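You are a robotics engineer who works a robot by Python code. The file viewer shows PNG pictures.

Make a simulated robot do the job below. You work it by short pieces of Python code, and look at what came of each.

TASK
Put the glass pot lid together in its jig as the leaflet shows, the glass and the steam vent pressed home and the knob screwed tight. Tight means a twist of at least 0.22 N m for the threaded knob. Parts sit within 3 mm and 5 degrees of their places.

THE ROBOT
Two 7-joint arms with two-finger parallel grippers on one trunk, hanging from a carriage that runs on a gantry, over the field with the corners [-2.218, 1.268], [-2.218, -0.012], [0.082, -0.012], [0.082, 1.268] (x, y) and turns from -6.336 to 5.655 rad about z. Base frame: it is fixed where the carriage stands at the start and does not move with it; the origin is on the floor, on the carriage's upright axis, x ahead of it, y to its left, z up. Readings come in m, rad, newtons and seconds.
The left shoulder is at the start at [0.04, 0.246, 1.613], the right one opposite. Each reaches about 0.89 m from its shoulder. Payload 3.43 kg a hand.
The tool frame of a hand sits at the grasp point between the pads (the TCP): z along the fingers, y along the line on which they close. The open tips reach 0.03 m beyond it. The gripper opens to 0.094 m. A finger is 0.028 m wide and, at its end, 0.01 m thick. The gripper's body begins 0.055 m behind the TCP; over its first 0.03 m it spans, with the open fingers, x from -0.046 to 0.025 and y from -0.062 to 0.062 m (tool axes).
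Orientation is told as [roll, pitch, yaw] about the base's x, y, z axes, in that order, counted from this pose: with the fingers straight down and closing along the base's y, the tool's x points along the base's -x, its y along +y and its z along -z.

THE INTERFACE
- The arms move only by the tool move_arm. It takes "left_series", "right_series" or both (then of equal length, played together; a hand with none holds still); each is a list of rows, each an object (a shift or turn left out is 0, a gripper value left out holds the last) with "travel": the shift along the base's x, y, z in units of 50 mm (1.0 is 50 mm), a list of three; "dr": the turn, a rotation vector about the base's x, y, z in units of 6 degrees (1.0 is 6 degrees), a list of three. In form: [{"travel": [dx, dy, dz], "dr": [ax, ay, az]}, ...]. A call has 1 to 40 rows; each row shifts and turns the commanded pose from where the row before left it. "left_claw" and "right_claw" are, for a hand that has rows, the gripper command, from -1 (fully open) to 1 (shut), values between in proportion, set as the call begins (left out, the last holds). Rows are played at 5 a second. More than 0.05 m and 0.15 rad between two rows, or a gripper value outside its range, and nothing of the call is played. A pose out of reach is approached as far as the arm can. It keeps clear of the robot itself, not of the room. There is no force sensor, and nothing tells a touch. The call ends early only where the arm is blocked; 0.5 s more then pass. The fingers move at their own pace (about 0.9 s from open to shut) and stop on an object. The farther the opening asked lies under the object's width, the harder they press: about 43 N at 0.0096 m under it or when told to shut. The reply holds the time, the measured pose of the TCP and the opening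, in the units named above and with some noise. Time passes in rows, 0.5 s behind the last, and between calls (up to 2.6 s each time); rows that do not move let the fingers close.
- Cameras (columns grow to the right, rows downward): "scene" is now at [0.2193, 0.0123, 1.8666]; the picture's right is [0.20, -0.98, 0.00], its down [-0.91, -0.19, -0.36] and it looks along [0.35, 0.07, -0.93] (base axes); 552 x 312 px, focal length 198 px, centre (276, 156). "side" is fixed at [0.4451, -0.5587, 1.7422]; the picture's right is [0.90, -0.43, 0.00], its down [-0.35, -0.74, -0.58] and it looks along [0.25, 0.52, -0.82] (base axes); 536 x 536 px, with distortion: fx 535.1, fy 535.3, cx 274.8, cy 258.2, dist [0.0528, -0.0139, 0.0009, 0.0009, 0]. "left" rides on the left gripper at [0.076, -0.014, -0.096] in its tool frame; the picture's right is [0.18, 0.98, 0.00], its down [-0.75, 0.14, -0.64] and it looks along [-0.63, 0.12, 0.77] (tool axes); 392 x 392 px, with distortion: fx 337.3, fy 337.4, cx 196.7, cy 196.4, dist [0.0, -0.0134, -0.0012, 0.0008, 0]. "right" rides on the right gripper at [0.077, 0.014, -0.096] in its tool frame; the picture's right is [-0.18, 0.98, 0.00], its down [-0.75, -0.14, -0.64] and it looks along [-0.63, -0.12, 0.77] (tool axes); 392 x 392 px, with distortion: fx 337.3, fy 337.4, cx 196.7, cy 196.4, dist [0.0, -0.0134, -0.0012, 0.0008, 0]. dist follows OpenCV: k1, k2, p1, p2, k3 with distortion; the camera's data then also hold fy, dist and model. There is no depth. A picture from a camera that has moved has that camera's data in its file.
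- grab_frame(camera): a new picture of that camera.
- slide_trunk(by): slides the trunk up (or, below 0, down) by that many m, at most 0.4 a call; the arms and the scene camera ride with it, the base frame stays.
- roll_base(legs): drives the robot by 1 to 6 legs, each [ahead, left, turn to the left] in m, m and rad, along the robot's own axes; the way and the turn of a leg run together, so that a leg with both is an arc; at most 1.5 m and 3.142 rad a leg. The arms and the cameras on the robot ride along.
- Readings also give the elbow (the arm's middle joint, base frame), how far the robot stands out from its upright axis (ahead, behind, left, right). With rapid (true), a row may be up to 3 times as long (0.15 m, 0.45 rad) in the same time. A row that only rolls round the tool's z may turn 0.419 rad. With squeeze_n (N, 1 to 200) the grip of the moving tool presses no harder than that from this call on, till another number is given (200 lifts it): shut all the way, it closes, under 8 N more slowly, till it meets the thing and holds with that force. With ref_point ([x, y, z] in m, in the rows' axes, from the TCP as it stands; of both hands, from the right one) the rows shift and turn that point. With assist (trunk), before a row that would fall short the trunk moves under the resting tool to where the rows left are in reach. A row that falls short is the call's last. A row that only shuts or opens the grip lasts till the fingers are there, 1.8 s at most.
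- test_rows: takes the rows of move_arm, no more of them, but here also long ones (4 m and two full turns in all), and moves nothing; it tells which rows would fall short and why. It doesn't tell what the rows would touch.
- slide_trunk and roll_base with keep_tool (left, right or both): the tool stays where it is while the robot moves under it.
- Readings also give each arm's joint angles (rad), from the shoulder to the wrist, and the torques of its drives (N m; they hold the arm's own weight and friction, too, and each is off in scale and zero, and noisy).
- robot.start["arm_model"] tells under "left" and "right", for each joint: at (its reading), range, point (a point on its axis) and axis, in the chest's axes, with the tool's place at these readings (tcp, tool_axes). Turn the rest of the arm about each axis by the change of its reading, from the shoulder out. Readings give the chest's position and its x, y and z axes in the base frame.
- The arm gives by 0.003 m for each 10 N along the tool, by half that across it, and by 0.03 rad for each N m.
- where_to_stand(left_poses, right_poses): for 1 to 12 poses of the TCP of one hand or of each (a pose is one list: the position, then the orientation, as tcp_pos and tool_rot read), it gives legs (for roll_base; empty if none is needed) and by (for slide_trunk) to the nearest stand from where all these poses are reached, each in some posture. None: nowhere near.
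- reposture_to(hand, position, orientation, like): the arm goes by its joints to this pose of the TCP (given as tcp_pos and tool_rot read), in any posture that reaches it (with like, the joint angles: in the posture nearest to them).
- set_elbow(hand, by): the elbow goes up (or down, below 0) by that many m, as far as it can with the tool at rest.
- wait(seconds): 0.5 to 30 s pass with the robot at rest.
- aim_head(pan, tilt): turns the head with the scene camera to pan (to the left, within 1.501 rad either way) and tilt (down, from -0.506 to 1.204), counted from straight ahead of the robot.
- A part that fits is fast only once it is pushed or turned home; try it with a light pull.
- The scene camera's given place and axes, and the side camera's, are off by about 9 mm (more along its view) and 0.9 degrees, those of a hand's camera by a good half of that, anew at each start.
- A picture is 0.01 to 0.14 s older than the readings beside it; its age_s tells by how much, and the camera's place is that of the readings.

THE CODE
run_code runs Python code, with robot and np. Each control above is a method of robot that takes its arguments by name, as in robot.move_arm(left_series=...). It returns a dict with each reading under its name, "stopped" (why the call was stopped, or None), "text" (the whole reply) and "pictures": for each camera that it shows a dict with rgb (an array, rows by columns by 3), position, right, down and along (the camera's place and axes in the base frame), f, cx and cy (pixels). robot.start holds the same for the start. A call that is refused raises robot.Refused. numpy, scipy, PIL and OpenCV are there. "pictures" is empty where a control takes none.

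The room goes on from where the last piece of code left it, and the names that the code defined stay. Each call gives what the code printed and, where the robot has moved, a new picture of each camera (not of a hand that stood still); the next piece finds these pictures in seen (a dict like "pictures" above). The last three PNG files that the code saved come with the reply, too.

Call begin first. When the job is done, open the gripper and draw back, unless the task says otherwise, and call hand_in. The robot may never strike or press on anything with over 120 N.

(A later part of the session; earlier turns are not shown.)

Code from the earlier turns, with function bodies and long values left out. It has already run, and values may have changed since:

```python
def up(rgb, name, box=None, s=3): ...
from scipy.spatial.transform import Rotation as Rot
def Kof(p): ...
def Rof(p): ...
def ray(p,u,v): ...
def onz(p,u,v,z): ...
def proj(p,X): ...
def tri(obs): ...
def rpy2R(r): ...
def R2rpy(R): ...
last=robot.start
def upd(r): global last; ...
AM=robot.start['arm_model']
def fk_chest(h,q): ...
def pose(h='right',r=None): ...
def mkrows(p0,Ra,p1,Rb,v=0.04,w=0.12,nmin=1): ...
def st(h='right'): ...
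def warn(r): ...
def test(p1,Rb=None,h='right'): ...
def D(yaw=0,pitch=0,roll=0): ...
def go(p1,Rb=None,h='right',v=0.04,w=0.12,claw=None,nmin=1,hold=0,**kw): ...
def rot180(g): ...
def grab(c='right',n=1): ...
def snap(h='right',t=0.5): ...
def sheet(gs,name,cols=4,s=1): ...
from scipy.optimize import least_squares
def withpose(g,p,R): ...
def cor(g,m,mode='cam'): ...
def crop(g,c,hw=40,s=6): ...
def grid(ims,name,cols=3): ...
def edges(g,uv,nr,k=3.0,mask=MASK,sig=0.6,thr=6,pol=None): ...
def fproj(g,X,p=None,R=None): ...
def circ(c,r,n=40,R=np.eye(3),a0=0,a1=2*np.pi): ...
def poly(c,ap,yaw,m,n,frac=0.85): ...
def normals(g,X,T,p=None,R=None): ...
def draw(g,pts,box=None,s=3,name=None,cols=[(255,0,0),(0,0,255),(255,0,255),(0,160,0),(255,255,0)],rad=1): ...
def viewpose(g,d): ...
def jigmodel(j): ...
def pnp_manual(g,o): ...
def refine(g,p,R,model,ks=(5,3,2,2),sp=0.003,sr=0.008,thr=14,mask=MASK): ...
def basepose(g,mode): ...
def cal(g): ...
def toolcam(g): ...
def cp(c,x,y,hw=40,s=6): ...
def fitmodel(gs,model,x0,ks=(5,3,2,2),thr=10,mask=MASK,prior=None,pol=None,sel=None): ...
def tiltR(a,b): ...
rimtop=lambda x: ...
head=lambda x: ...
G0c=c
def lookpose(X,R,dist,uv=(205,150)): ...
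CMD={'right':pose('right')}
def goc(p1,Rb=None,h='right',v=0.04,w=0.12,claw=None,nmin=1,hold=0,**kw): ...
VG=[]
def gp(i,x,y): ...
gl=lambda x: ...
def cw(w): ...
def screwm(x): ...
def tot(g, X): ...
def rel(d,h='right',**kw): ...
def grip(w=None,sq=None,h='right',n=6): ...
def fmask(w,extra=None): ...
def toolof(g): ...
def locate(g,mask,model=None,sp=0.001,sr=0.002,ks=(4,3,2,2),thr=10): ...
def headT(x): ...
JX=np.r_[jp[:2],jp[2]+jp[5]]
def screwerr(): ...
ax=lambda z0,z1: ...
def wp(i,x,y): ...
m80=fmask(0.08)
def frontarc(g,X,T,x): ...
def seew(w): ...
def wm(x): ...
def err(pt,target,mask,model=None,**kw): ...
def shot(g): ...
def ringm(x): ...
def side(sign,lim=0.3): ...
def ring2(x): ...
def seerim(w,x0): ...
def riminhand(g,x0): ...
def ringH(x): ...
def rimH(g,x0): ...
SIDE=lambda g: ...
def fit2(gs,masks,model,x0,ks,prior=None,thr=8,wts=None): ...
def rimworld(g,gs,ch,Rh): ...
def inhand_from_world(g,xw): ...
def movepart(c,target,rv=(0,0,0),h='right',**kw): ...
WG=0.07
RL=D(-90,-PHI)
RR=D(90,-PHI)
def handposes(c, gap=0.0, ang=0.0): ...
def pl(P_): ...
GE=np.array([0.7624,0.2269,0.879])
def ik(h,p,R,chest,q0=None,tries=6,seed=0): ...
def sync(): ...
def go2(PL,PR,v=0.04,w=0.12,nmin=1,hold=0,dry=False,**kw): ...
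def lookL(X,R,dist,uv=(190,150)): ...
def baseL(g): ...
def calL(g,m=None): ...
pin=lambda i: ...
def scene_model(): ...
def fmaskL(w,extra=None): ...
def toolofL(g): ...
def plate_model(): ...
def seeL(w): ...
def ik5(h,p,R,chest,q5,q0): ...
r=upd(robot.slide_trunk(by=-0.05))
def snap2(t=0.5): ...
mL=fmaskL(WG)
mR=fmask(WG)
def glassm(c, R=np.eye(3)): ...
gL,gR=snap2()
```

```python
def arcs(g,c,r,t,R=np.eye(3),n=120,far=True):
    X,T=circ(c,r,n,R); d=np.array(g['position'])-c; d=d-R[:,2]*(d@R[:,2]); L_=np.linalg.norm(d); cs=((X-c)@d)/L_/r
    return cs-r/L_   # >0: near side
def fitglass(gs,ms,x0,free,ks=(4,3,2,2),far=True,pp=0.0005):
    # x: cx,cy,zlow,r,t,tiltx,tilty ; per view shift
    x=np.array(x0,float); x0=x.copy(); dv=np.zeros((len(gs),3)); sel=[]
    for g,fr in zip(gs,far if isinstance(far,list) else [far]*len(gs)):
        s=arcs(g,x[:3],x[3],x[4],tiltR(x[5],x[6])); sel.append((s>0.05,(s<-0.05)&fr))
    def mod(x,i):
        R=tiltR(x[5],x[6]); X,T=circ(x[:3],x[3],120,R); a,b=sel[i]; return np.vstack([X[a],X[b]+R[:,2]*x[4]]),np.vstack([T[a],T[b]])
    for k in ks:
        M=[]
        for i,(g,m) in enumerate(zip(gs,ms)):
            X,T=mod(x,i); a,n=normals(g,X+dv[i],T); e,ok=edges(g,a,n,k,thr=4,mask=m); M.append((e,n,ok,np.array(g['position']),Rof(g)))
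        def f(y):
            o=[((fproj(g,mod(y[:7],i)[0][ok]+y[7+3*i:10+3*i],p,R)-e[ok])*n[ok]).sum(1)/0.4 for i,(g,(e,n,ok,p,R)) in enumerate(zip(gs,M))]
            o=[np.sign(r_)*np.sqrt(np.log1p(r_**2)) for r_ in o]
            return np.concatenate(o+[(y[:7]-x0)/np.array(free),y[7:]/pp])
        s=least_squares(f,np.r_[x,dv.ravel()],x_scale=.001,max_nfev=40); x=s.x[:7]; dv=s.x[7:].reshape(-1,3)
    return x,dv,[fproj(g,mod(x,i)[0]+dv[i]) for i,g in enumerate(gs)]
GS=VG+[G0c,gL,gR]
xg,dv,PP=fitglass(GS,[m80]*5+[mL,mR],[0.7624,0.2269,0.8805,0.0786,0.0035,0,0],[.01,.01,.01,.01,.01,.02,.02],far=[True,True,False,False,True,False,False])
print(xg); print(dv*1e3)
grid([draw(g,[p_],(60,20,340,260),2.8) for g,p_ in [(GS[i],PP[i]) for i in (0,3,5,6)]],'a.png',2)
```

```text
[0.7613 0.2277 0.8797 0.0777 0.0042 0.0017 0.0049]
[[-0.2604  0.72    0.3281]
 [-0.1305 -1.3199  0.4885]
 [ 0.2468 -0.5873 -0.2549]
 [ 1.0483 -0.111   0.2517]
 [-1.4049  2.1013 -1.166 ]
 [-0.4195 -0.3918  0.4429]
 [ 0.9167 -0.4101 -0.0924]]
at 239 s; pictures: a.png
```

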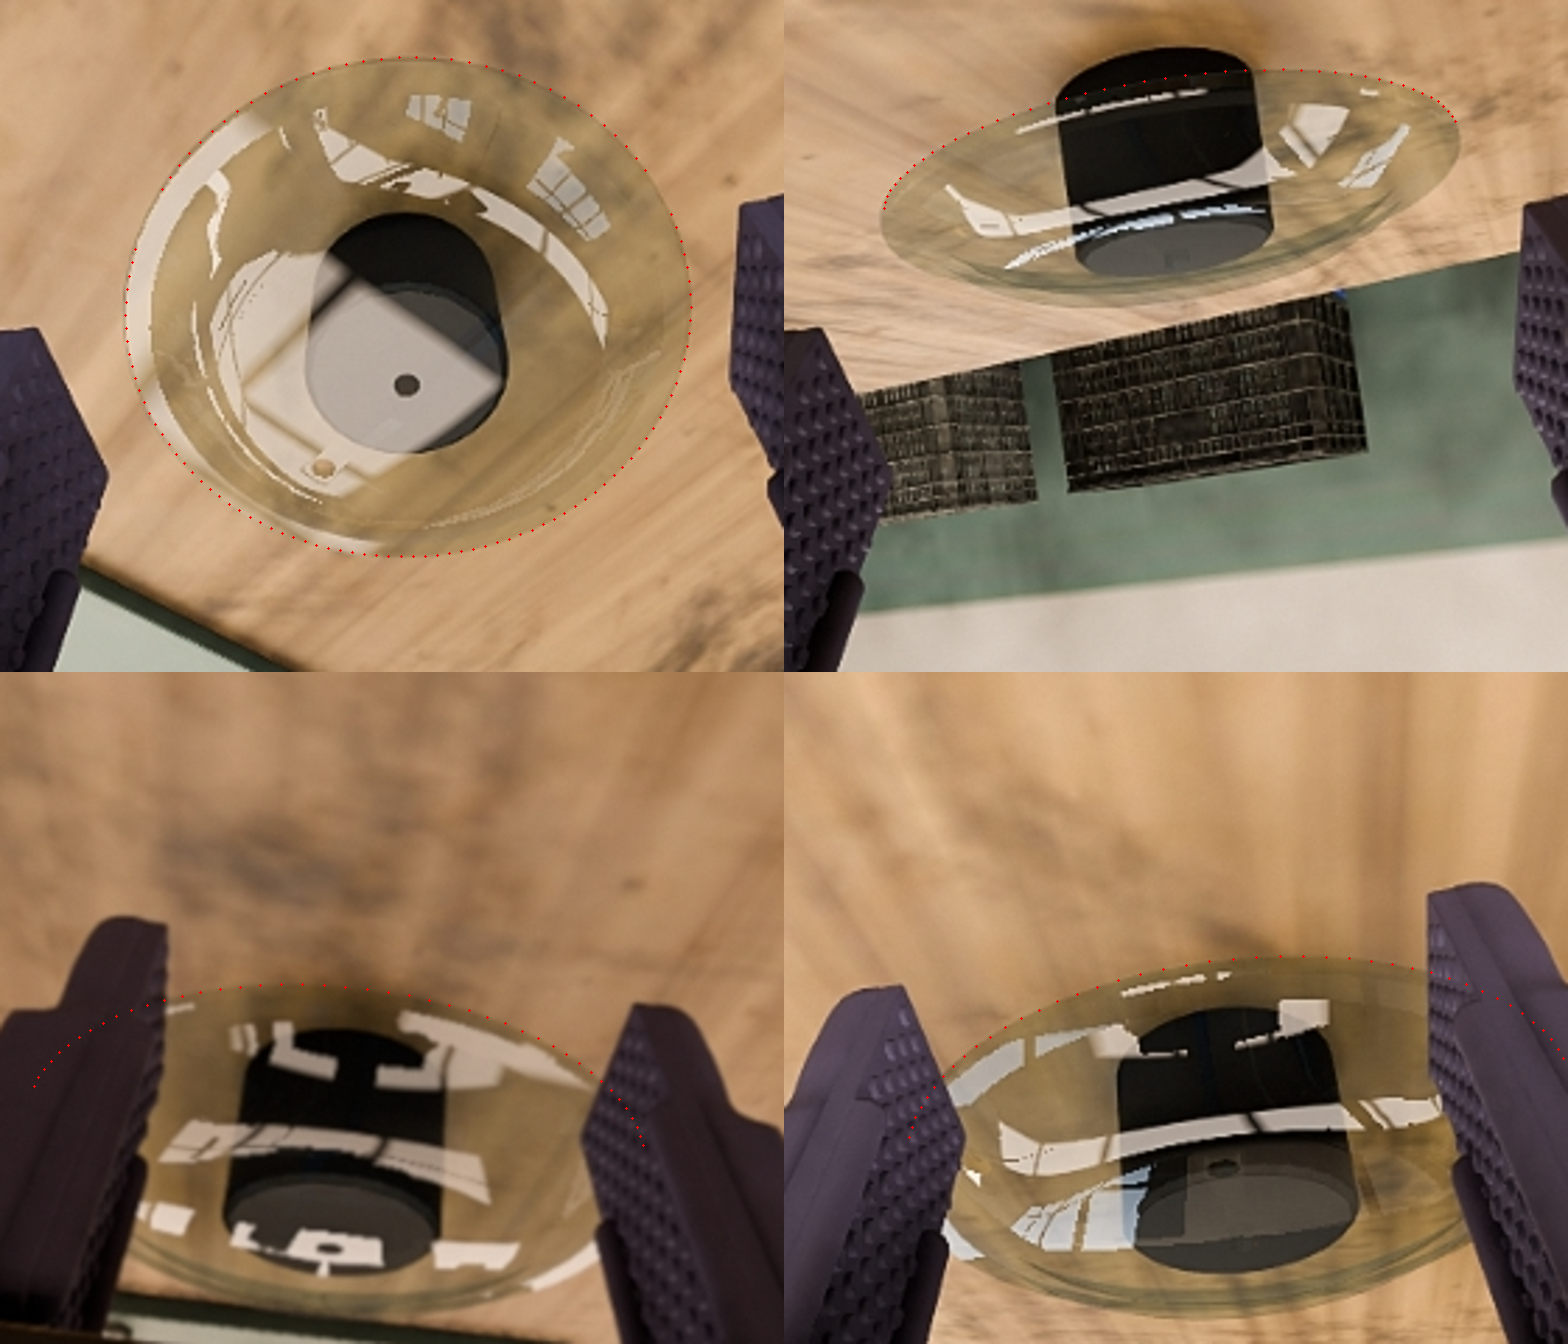

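```python
GE=np.array([0.7618,0.2272,0.880]); ZC=0.025; GRAD=0.078
def handposes(c,gap=0.0,ang=0.0):
    Q=Rot.from_euler('z',ang).as_matrix(); d=np.sqrt(GRAD**2-(WG/2)**2)+gap; ct=np.array([-0.014,0,ZC]); c=np.array(c,float)
    return (c+Q@([0,d,0]-RL@ct),Q@RL),(c+Q@([0,-d,0]-RR@ct),Q@RR)
def rel2(dl,dr=None,**kw):
    dr=dl if dr is None else dr
    return go2((CMD['left'][0]+np.array(dl,float),CMD['left'][1]),(CMD['right'][0]+np.array(dr,float),CMD['right'][1]),**kw)
def tq(): print('   tq L',last['left_joint torques'],'R',last['right_joint torques'],'w',last['left_grip_width'],last['right_grip_width'])
def herr(c,gap):
    gL,gR=snap2(); hp=handposes(c,gap); out=[]
    for (p,R),P_ in zip((toolofL(gL),toolof(gR)),hp):
        ct=np.array([-0.014,0,ZC]); e=p+R@ct-(P_[0]+P_[1]@ct); out.append(e); print('err',(e*1e3).round(1),'rot',np.degrees(Rot.from_matrix(R@P_[1].T).as_rotvec()).round(2),end=' | ')
    print(); tq(); return gL,gR,out
gL,gR,E=herr(GE+[0,0,0.035],0.012)
rel2(-E[0]+[0,-0.004,-0.035],-E[1]+[0,0.004,-0.035],v=0.007)
gL,gR,E=herr(GE,0.008)
rel2(-E[0]+[0,-0.004,0],-E[1]+[0,0.004,0],v=0.003)
gL,gR,E=herr(GE,0.004); st('left'); st('right')
def showg(gL,gR,c,name='a.png',box=(80,100,330,300),s=3.6):
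    grid([draw(g,[fproj(g,circ(c,GRAD,120)[0]),fproj(g,circ(np.array(c)+[0,0,0.0175],0.0033,12)[0])],box,s) for g in (gL,gR)],name,2)
showg(gL,gR,GE)
```

```text
err [-1.9  1.2 -1.2] rot [-0.12 -0.02 -0.07] | err [ 0.8 -0.9 -0.1] rot [ 0.06 -0.   -0.24] | 
   tq L [22.47, -1.74, -2.02, 9.65, -0.33, 0.08, -0.17] R [26.34, -1.96, -2.08, 8.2, -0.29, 0.23, 0.02] w 0.0705 0.0699
err [0.8 0.3 0.5] rot [-0.08 -0.09 -0.07] | err [-0.8 -0.6  1.8] rot [ 0.07 -0.03 -0.24] | 
   tq L [22.26, -2.38, -1.26, 10.17, -0.39, 0.03, -0.18] R [25.73, -1.8, -1.54, 8.08, -0.35, 0.17, -0.02] w 0.0705 0.0699
err [ 0.9 -0.8 -0.4] rot [-0.05 -0.12 -0.08] | err [-0.8  0.7 -1.3] rot [ 0.07 -0.02 -0.25] | 
   tq L [22.18, -1.68, -1.14, 10.14, -0.41, 0.07, -0.12] R [26.28, -1.24, -1.13, 8.61, -0.29, 0.18, -0.05] w 0.0705 0.0699
left t 242.8 p [0.7623 0.3224 0.8984] rpy [  0.2 -20.1 -90.1] w 0.0705 q [1.054, -0.225, 0.337, 0.648, -0.541, -1.672, -1.009] elb [0.4121, 0.4324, 1.0569] chest [0.0682, 0.2536, 1.1959]
right t 242.8 p [0.7613 0.1323 0.897 ] rpy [ -0.1 -20.   89.8] w 0.0699 q [1.054, -0.168, 0.419, 0.66, -0.672, -1.719, -0.972] elb [0.4111, 0.0517, 1.0536] chest [0.0682, 0.2536, 1.1959]
at 243 s; pictures: scene, right, left, side, a.png
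```

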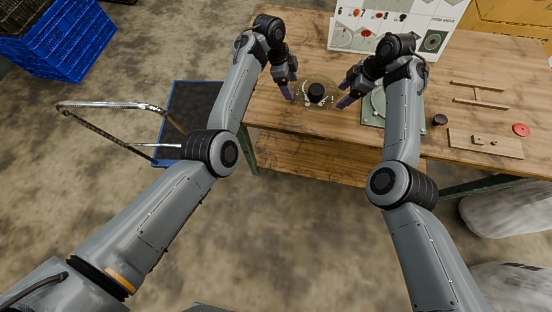

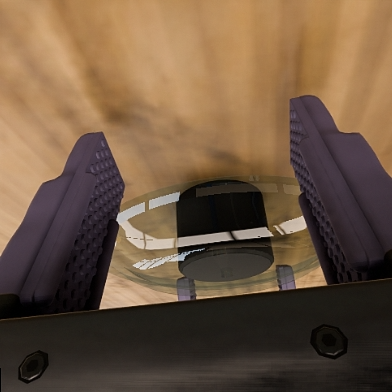

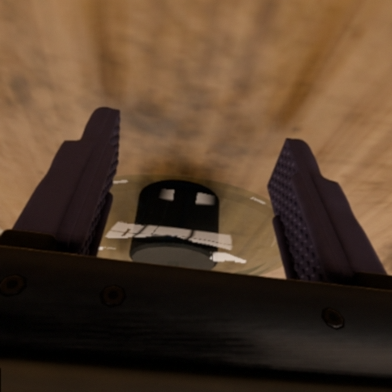

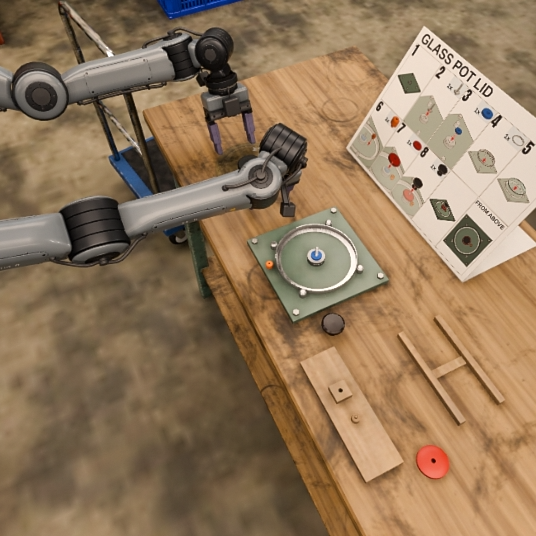

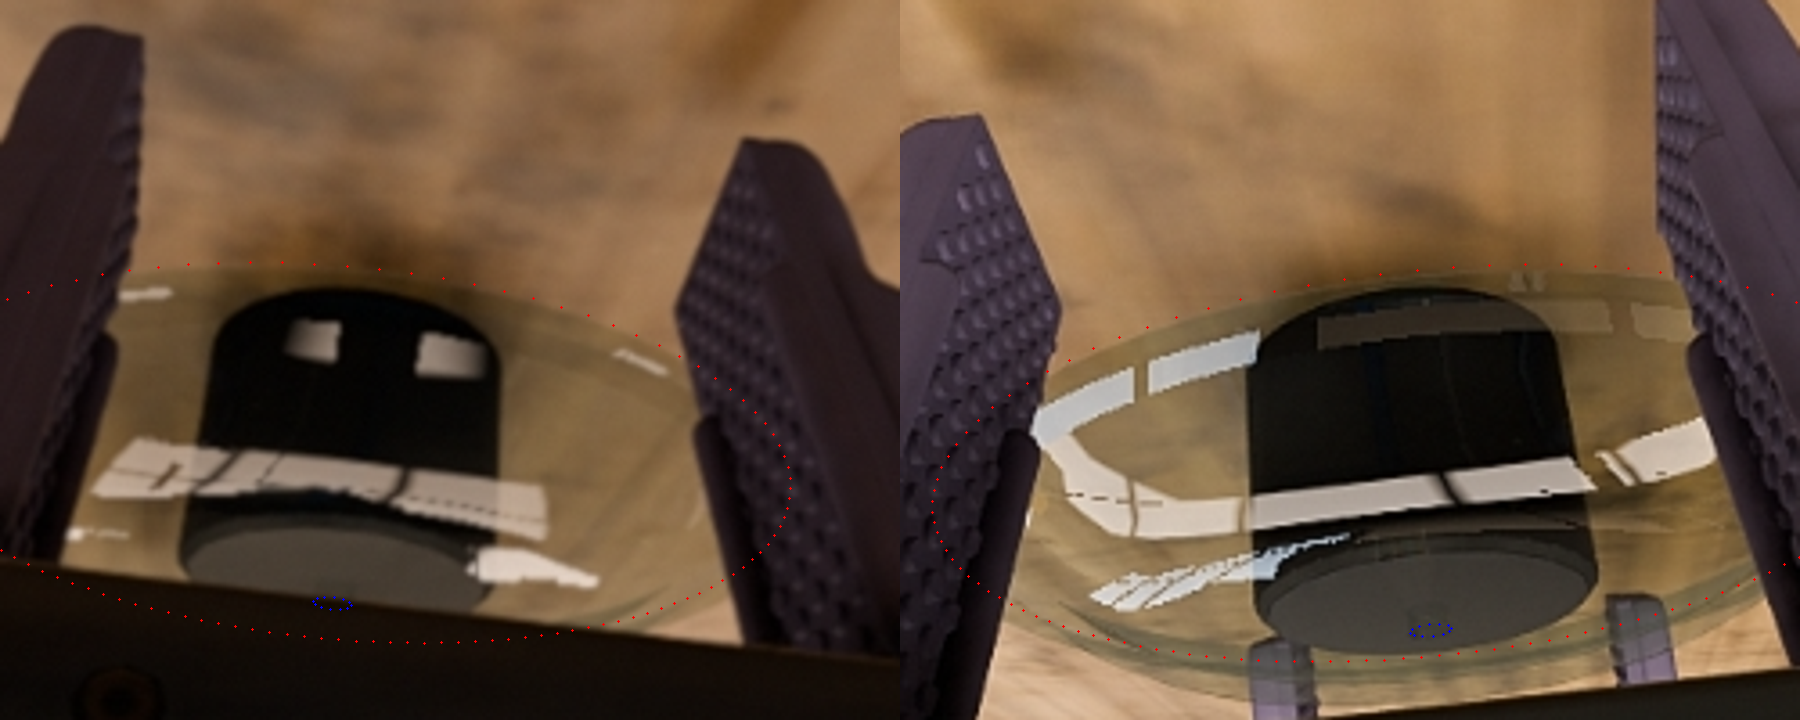

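```python
rel2([-0.0006,-0.003,0.0002],[0.0006,0.003,0.0006],v=0.001)
gL,gR,E=herr(GE,0.0)
for k in range(2):
    rel2([0,-0.0015,0],[0,0.0015,0],v=0.0007)
    gL,gR,E=herr(GE,0.0)
showg(gL,gR,GE)
```

```text
err [ 0.6  1.3 -0.3] rot [-0.09 -0.13 -0.01] | err [ 0.5  0.1 -1.1] rot [ 0.11 -0.01 -0.26] | 
   tq L [22.3, -2.0, -1.24, 9.83, -0.33, 0.06, -0.18] R [25.74, -1.34, -1.59, 8.37, -0.3, 0.25, -0.08] w 0.0705 0.0699
err [-0.8  0.   0.7] rot [-0.04 -0.14  0.05] | err [ 1.6  0.5 -0.7] rot [ 0.08 -0.04 -0.27] | 
   tq L [22.31, -3.15, -1.19, 9.75, -0.51, 0.02, -0.14] R [26.14, -1.65, -1.48, 9.01, -0.27, 0.29, 0.02] w 0.0705 0.07
err [-0.  -0.8  0.2] rot [ 0.26 -0.1   0.1 ] | err [ 1.2  0.9 -0.8] rot [0.02 0.08 0.05] | 
   tq L [21.91, -6.15, -1.79, 9.48, -0.72, 0.36, -0.19] R [26.51, -4.14, -1.02, 7.93, -0.29, 0.88, 0.17] w 0.0706 0.0701
at 247 s; pictures: scene, right, left, side, a.png
```

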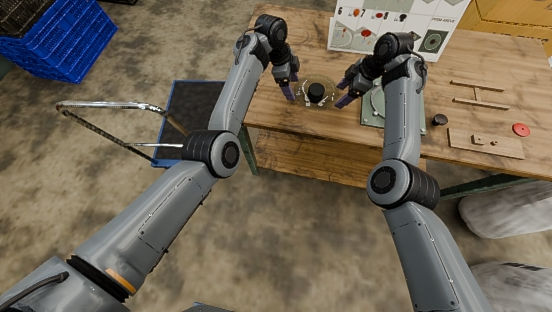

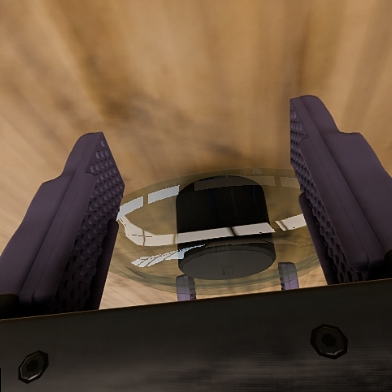

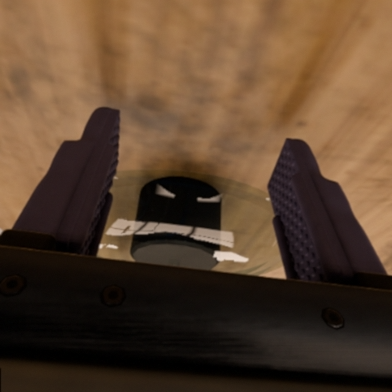

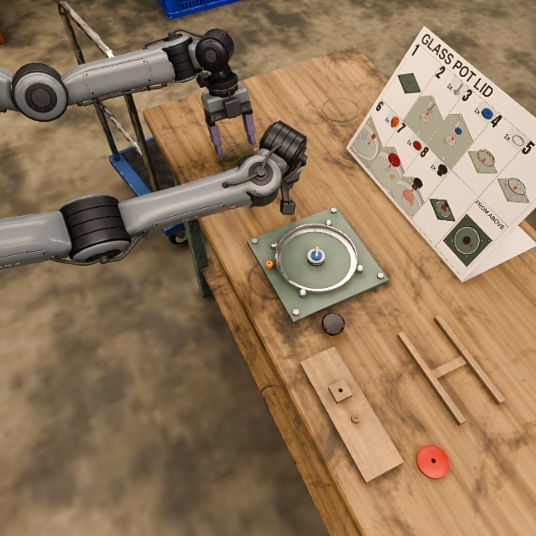

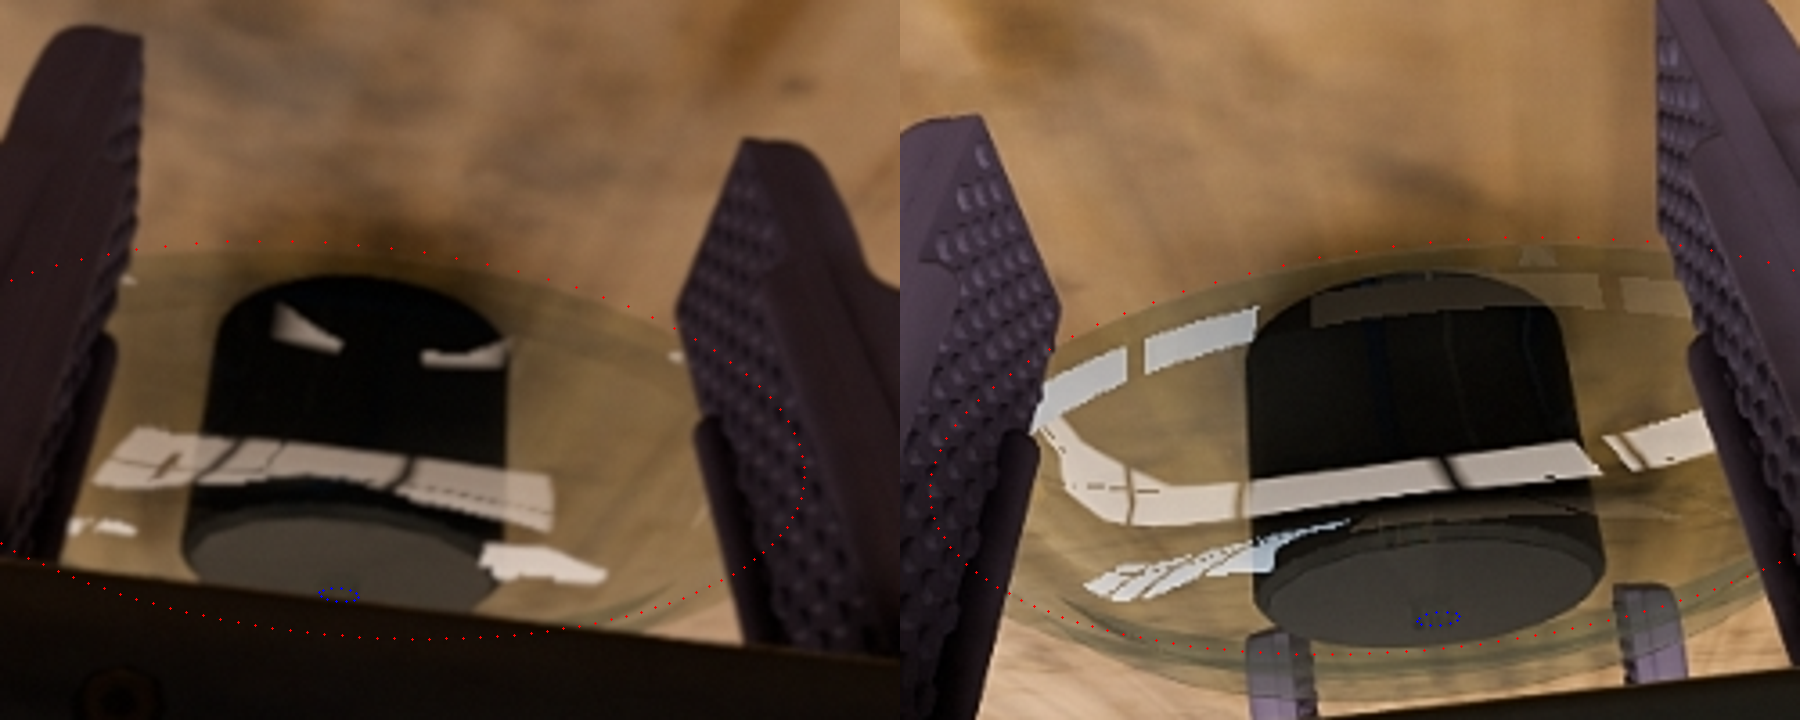

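```python
rel2([0,-0.002,0],[0,0.002,0],v=0.0007)
gL,gR,E=herr(GE,0.0)
for k in range(2):
    rel2([0,0,0],hold=2); gL,gR,E=herr(GE,0.0)
showg(gL,gR,GE)
```

```text
err [-0.1 -1.  -1.4] rot [ 0.48 -0.06  0.07] | err [ 0.8  1.1 -0.8] rot [-0.17  0.04  0.14] | 
   tq L [22.39, -9.06, -1.38, 8.33, -0.8, 0.91, -0.05] R [26.49, -7.06, -1.47, 7.41, -0.41, 1.42, 0.21] w 0.0706 0.0701
err [-0.  -1.  -1.4] rot [ 0.48 -0.06  0.06] | err [ 0.8  1.1 -0.8] rot [-0.17  0.04  0.14] | 
   tq L [22.34, -9.37, -1.88, 8.43, -0.75, 0.85, -0.11] R [27.0, -7.13, -1.12, 7.29, -0.4, 1.46, 0.2] w 0.0706 0.0701
err [-0.  -1.  -1.3] rot [ 0.48 -0.06  0.06] | err [ 0.8  0.9 -0.8] rot [-0.18  0.04  0.13] | 
   tq L [21.94, -9.12, -1.69, 8.71, -0.75, 0.89, -0.08] R [26.89, -7.54, -1.74, 7.89, -0.42, 1.49, 0.27] w 0.0706 0.0701
at 251 s; pictures: scene, side, a.png
```

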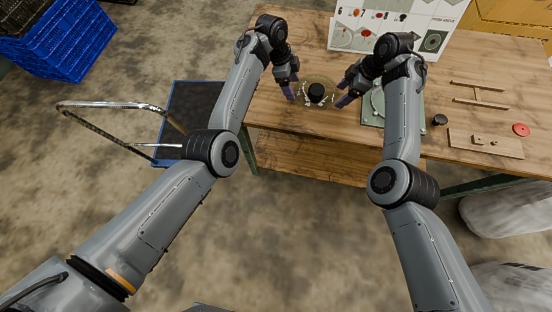

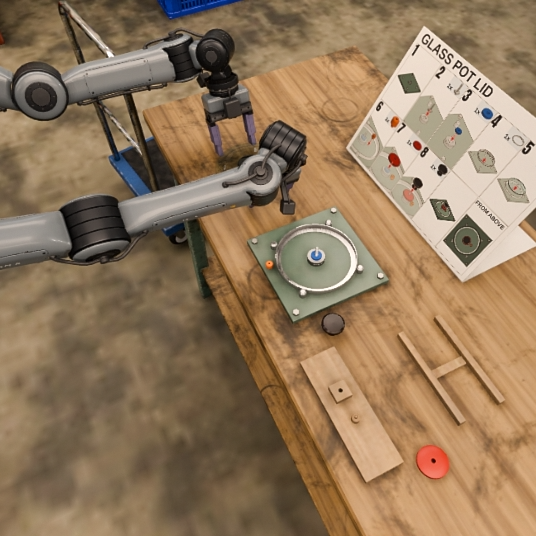

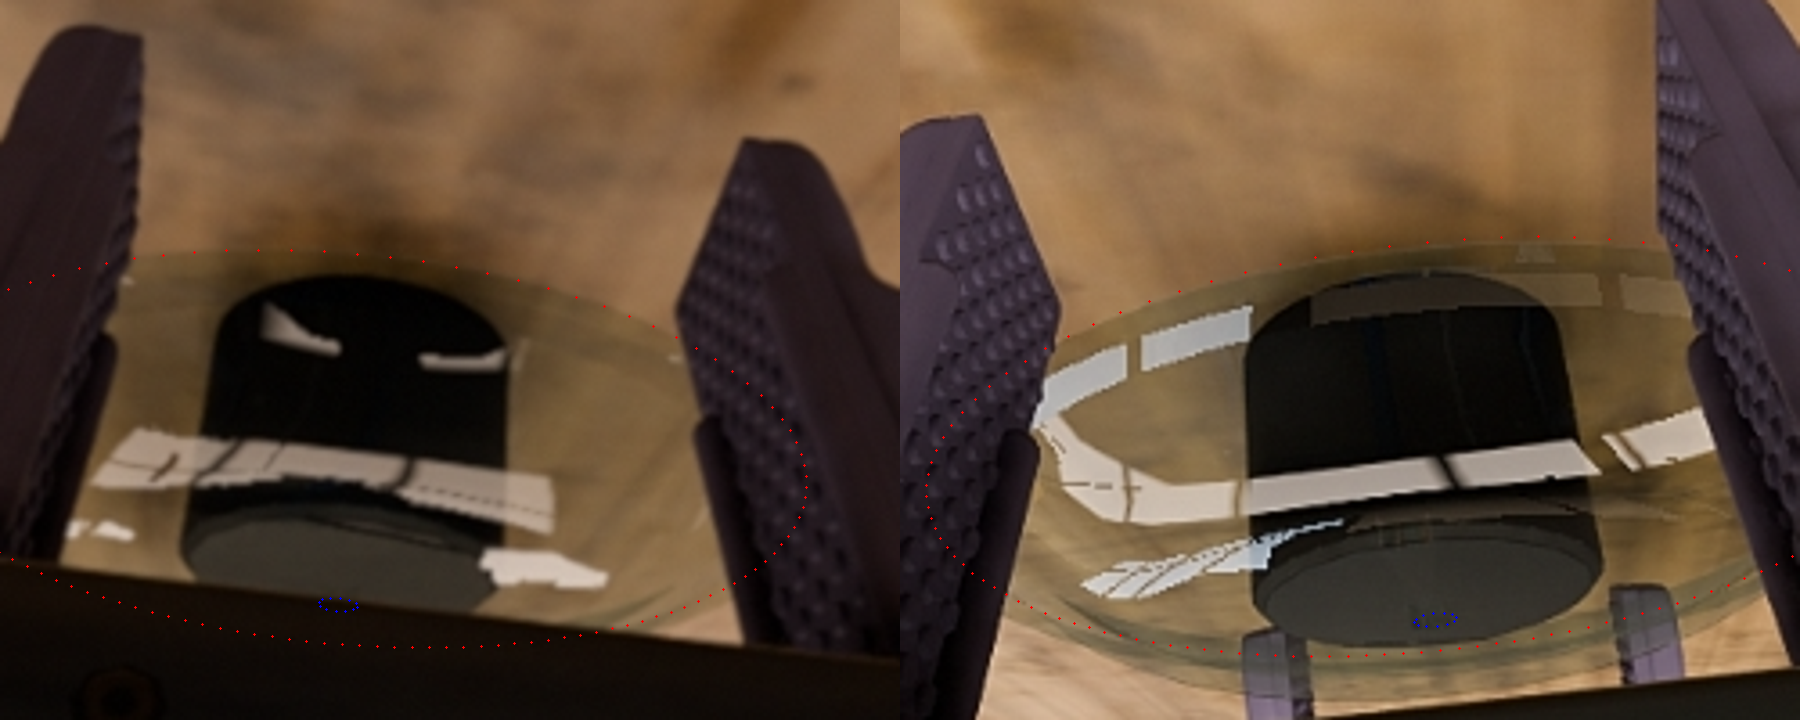

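```python
rel2([0,-0.0015,0],[0,0.0015,0],v=0.0007)
rel2([0,0,0.004],v=0.001)
gL,gR,E=herr(GE+[0,0,0.004],0.0); showg(gL,gR,GE+[0,0,0.004],'a.png')
def ride(fn,**kw):
    c0=np.array(last['chest position']); r=upd(fn(**kw)); warn(r); d=np.array(r['chest position'])-c0
    for h in CMD: CMD[h]=(CMD[h][0]+d,CMD[h][1])
    print('rode',d,r['robot x, y, heading']); return d
d=ride(robot.roll_base,legs=[[0,-0.004,0]])
gL,gR,E=herr(GE+[0,0,0.004]+d,0.0); showg(gL,gR,GE+[0,0,0.004]+d,'b.png')
```

```text
err [ 0.1 -1.6 -0.6] rot [ 0.55 -0.02 -0.09] | err [-0.4  0.7 -0.2] rot [-0.35  0.11  0.02] | 
   tq L [22.89, -11.23, -1.82, 8.78, -0.8, 1.4, 0.0] R [26.57, -10.07, -1.68, 7.39, -0.5, 1.83, 0.29] w 0.0706 0.0701
rode [-0.0009 -0.0036  0.0004] [0.0647, 0.2484, -0.003]
err [ 0.9 -2.1 -0.4] rot [ 0.6   0.02 -0.05] | err [ 1.   0.5 -1.1] rot [-0.36  0.1   0.02] | 
   tq L [23.05, -11.24, -1.92, 8.55, -0.81, 1.32, -0.02] R [26.69, -9.92, -1.43, 7.1, -0.58, 1.76, 0.21] w 0.0706 0.0701
at 255 s; pictures: scene, right, left, side, a.png, b.png
```

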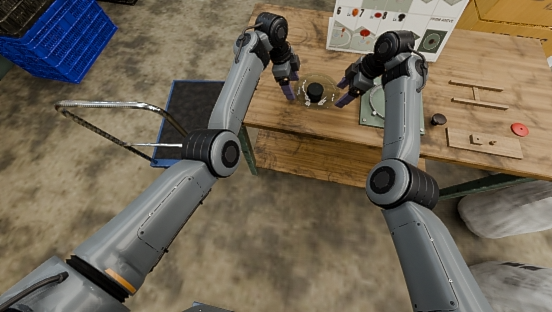

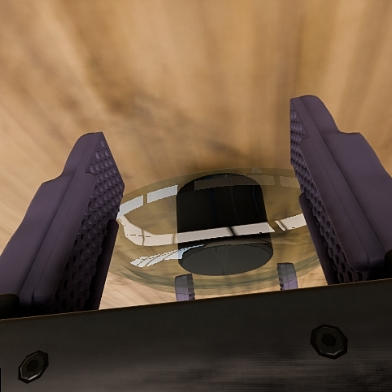

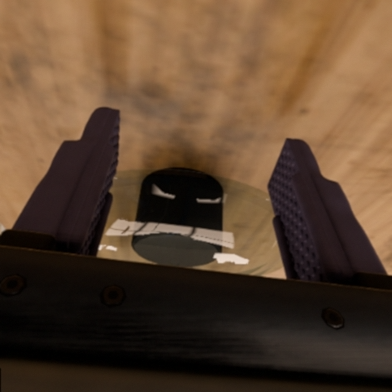

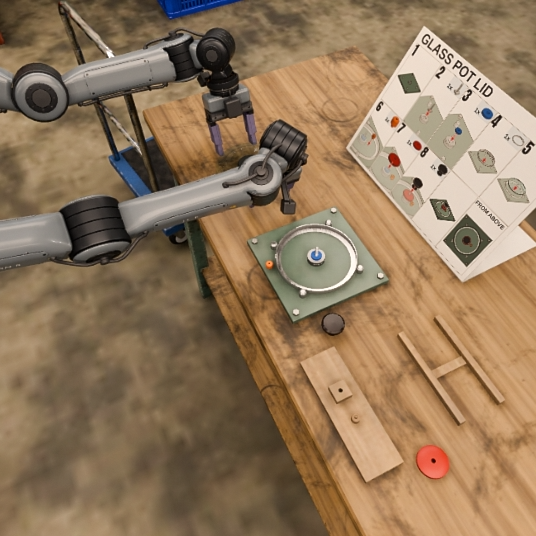

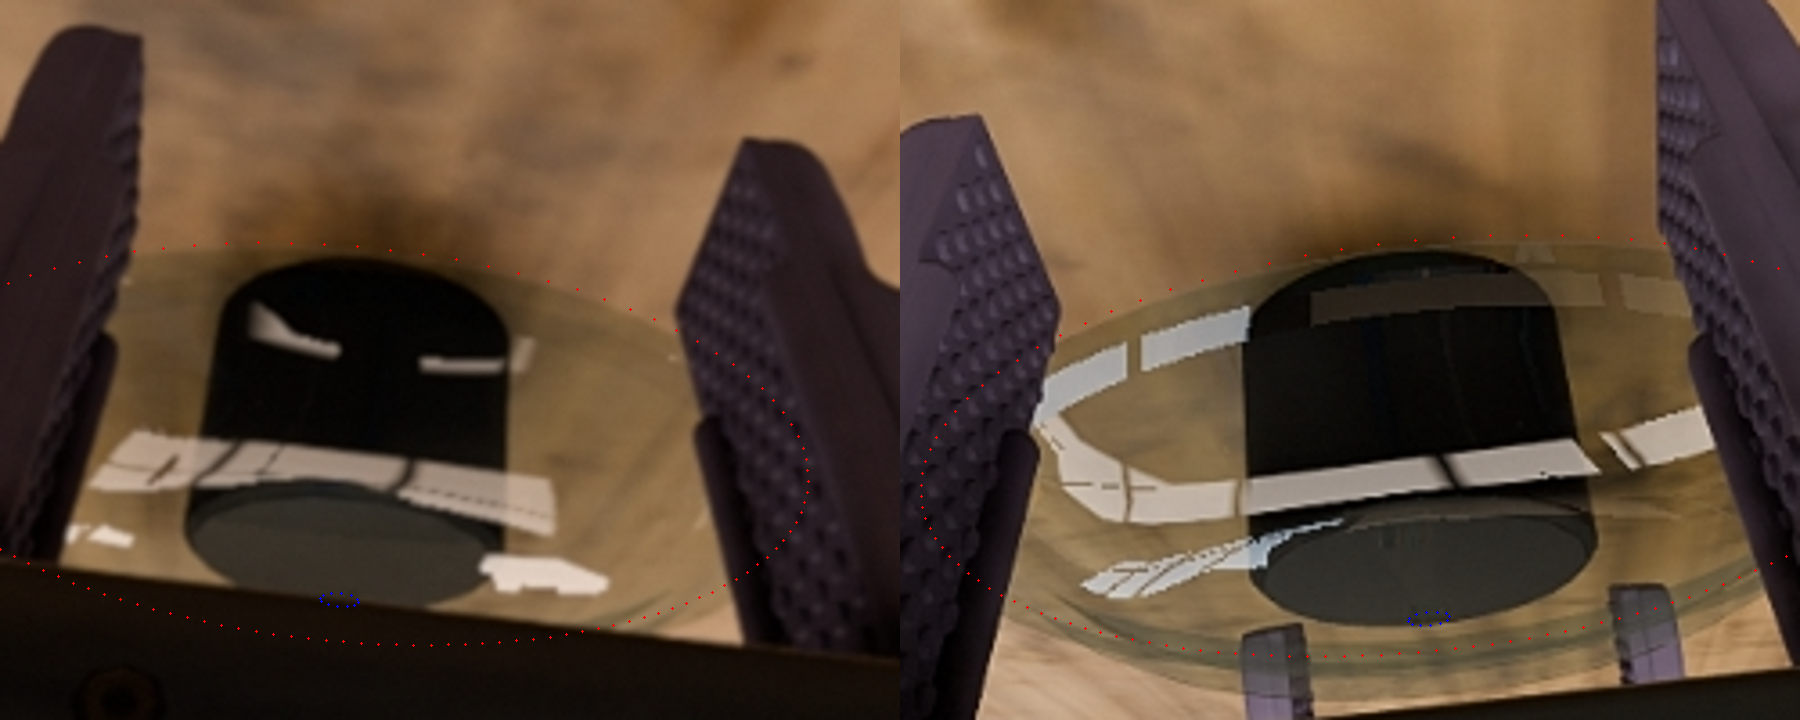

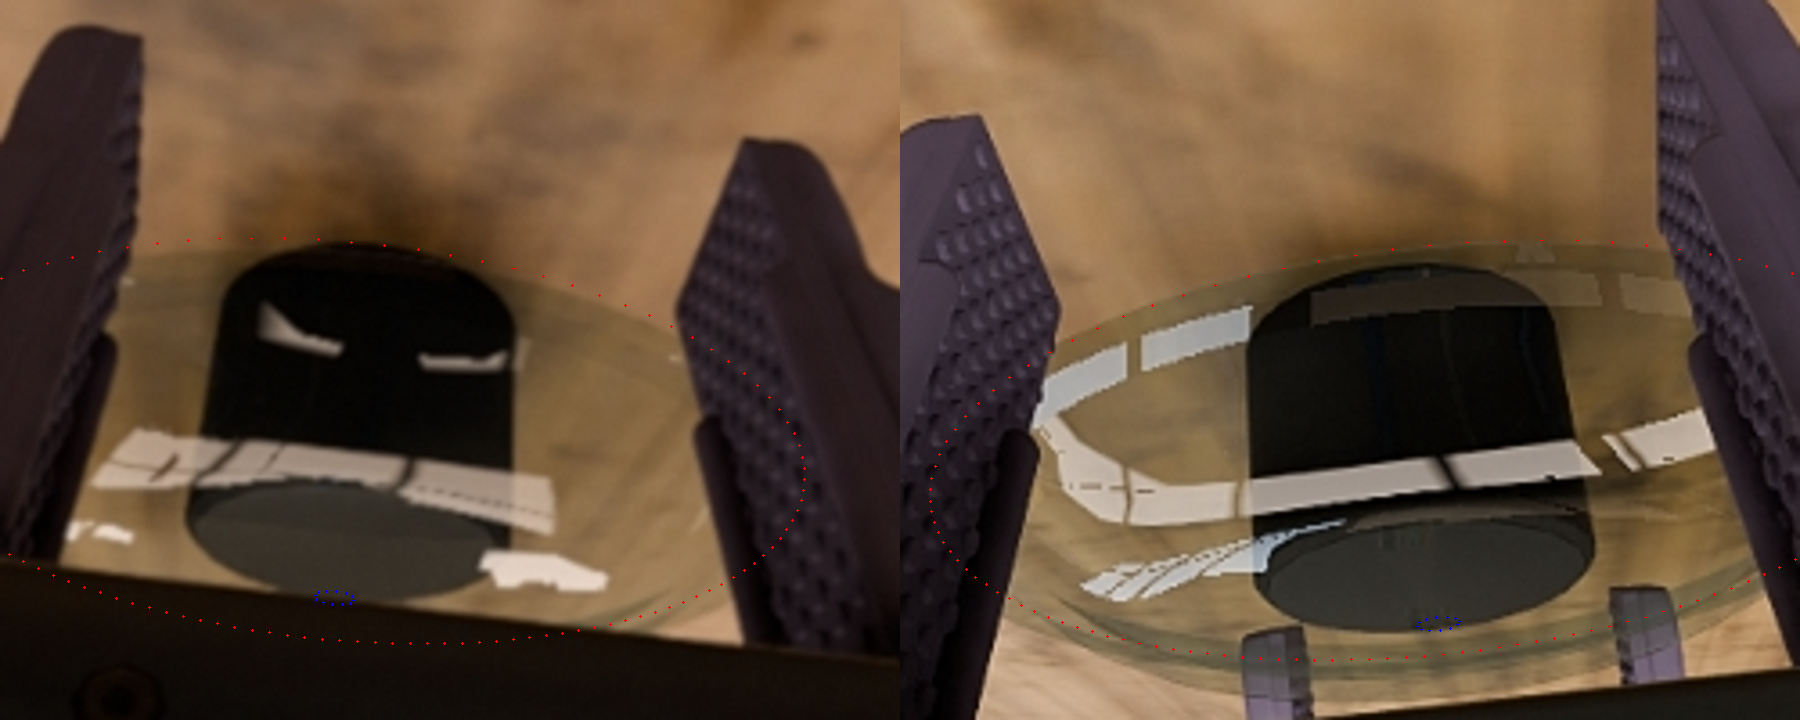

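```python
GN=GE+[0,0,0.004]+d
GN=GN+ride(robot.slide_trunk,by=0.004)
gL,gR,E=herr(GN,0.0)
if last['left_joint torques'][1]<-9 and last['right_joint torques'][1]<-8:
    GN=GN+ride(robot.slide_trunk,by=0.034)
    gL,gR,E=herr(GN,0.0)
print(GN); showg(gL,gR,GN)
```

```text
rode [-0.003   0.      0.0053] [0.0647, 0.2484, -0.003]
err [ 5.1 -1.6 -2.1] rot [0.54 0.06 0.04] | err [ 3.9  1.2 -1.5] rot [-0.33  0.18  0.32] | 
   tq L [22.84, -11.39, -1.61, 8.56, -0.85, 1.37, -0.07] R [26.57, -9.74, -1.72, 7.33, -0.64, 1.66, 0.14] w 0.0706 0.0701
rode [ 0.0012 -0.0007  0.0318] [0.0647, 0.2484, -0.003]
err [ 2.4 -1.1 -0.4] rot [0.54 0.06 0.1 ] | err [2.6 1.1 0.2] rot [-0.29  0.23  0.27] | 
   tq L [22.93, -10.98, -1.69, 8.67, -0.81, 1.25, -0.05] R [27.02, -9.39, -1.88, 6.98, -0.55, 1.56, 0.11] w 0.0706 0.0701
[0.7591 0.2229 0.9215]
at 258 s; pictures: scene, right, left, side, a.png
```

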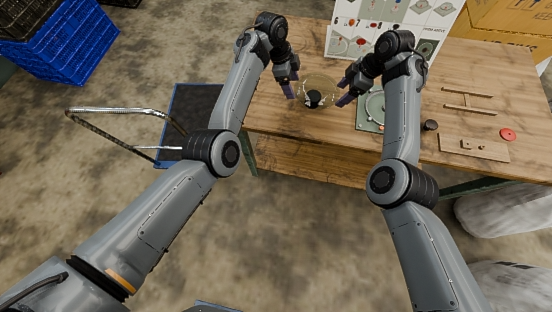

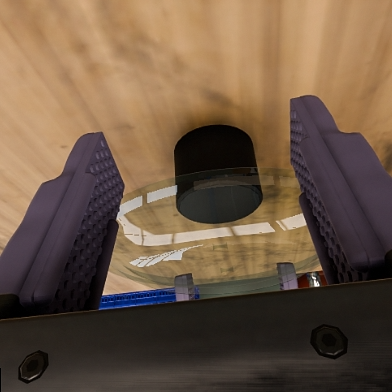

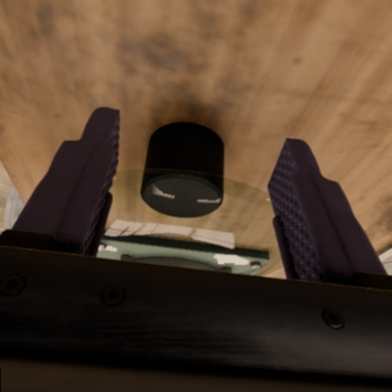

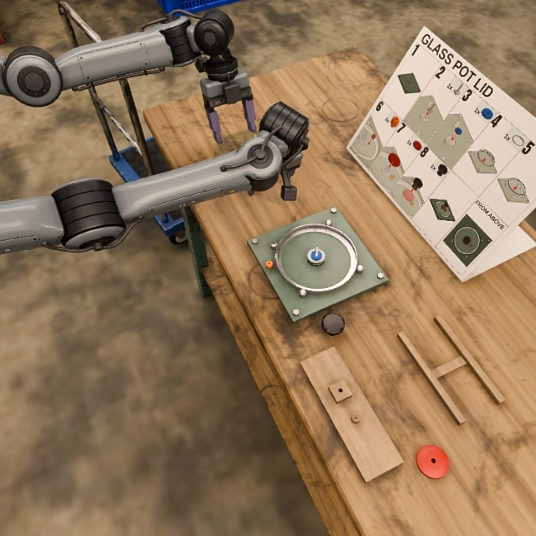

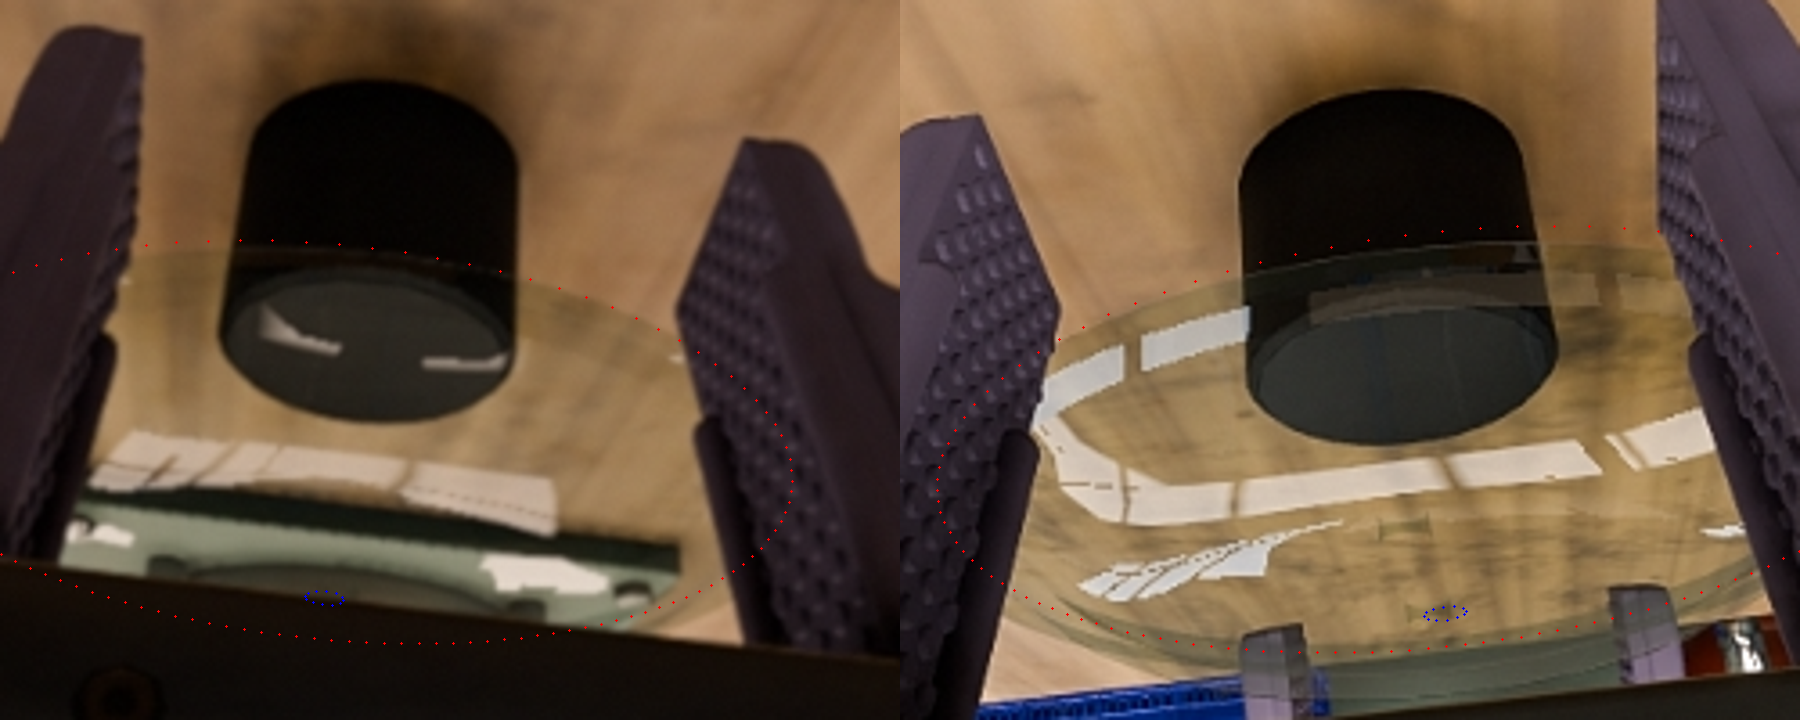

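```python
GN=GN+[0.0025,0,0]
GN=GN+ride(robot.roll_base,legs=[[0.0155,-0.255,0]])
gL,gR,E=herr(GN,0.0); print(GN)
showg(gL,gR,GN,box=(60,60,340,300),s=3.2)
```

```text
rode [ 0.0141 -0.2566  0.0008] [0.0847, -0.007, 0.006]
err [ 0.5  3.2 -0.7] rot [0.62 0.03 0.43] | err [ 1.6  6.3 -0.6] rot [-0.23  0.16  0.6 ] | 
   tq L [22.94, -10.69, -1.67, 8.81, -0.85, 1.34, -0.09] R [27.0, -9.71, -1.93, 7.4, -0.59, 1.6, 0.21] w 0.0706 0.0701
[ 0.7757 -0.0337  0.9223]
at 268 s; pictures: scene, right, left, side, a.png
```

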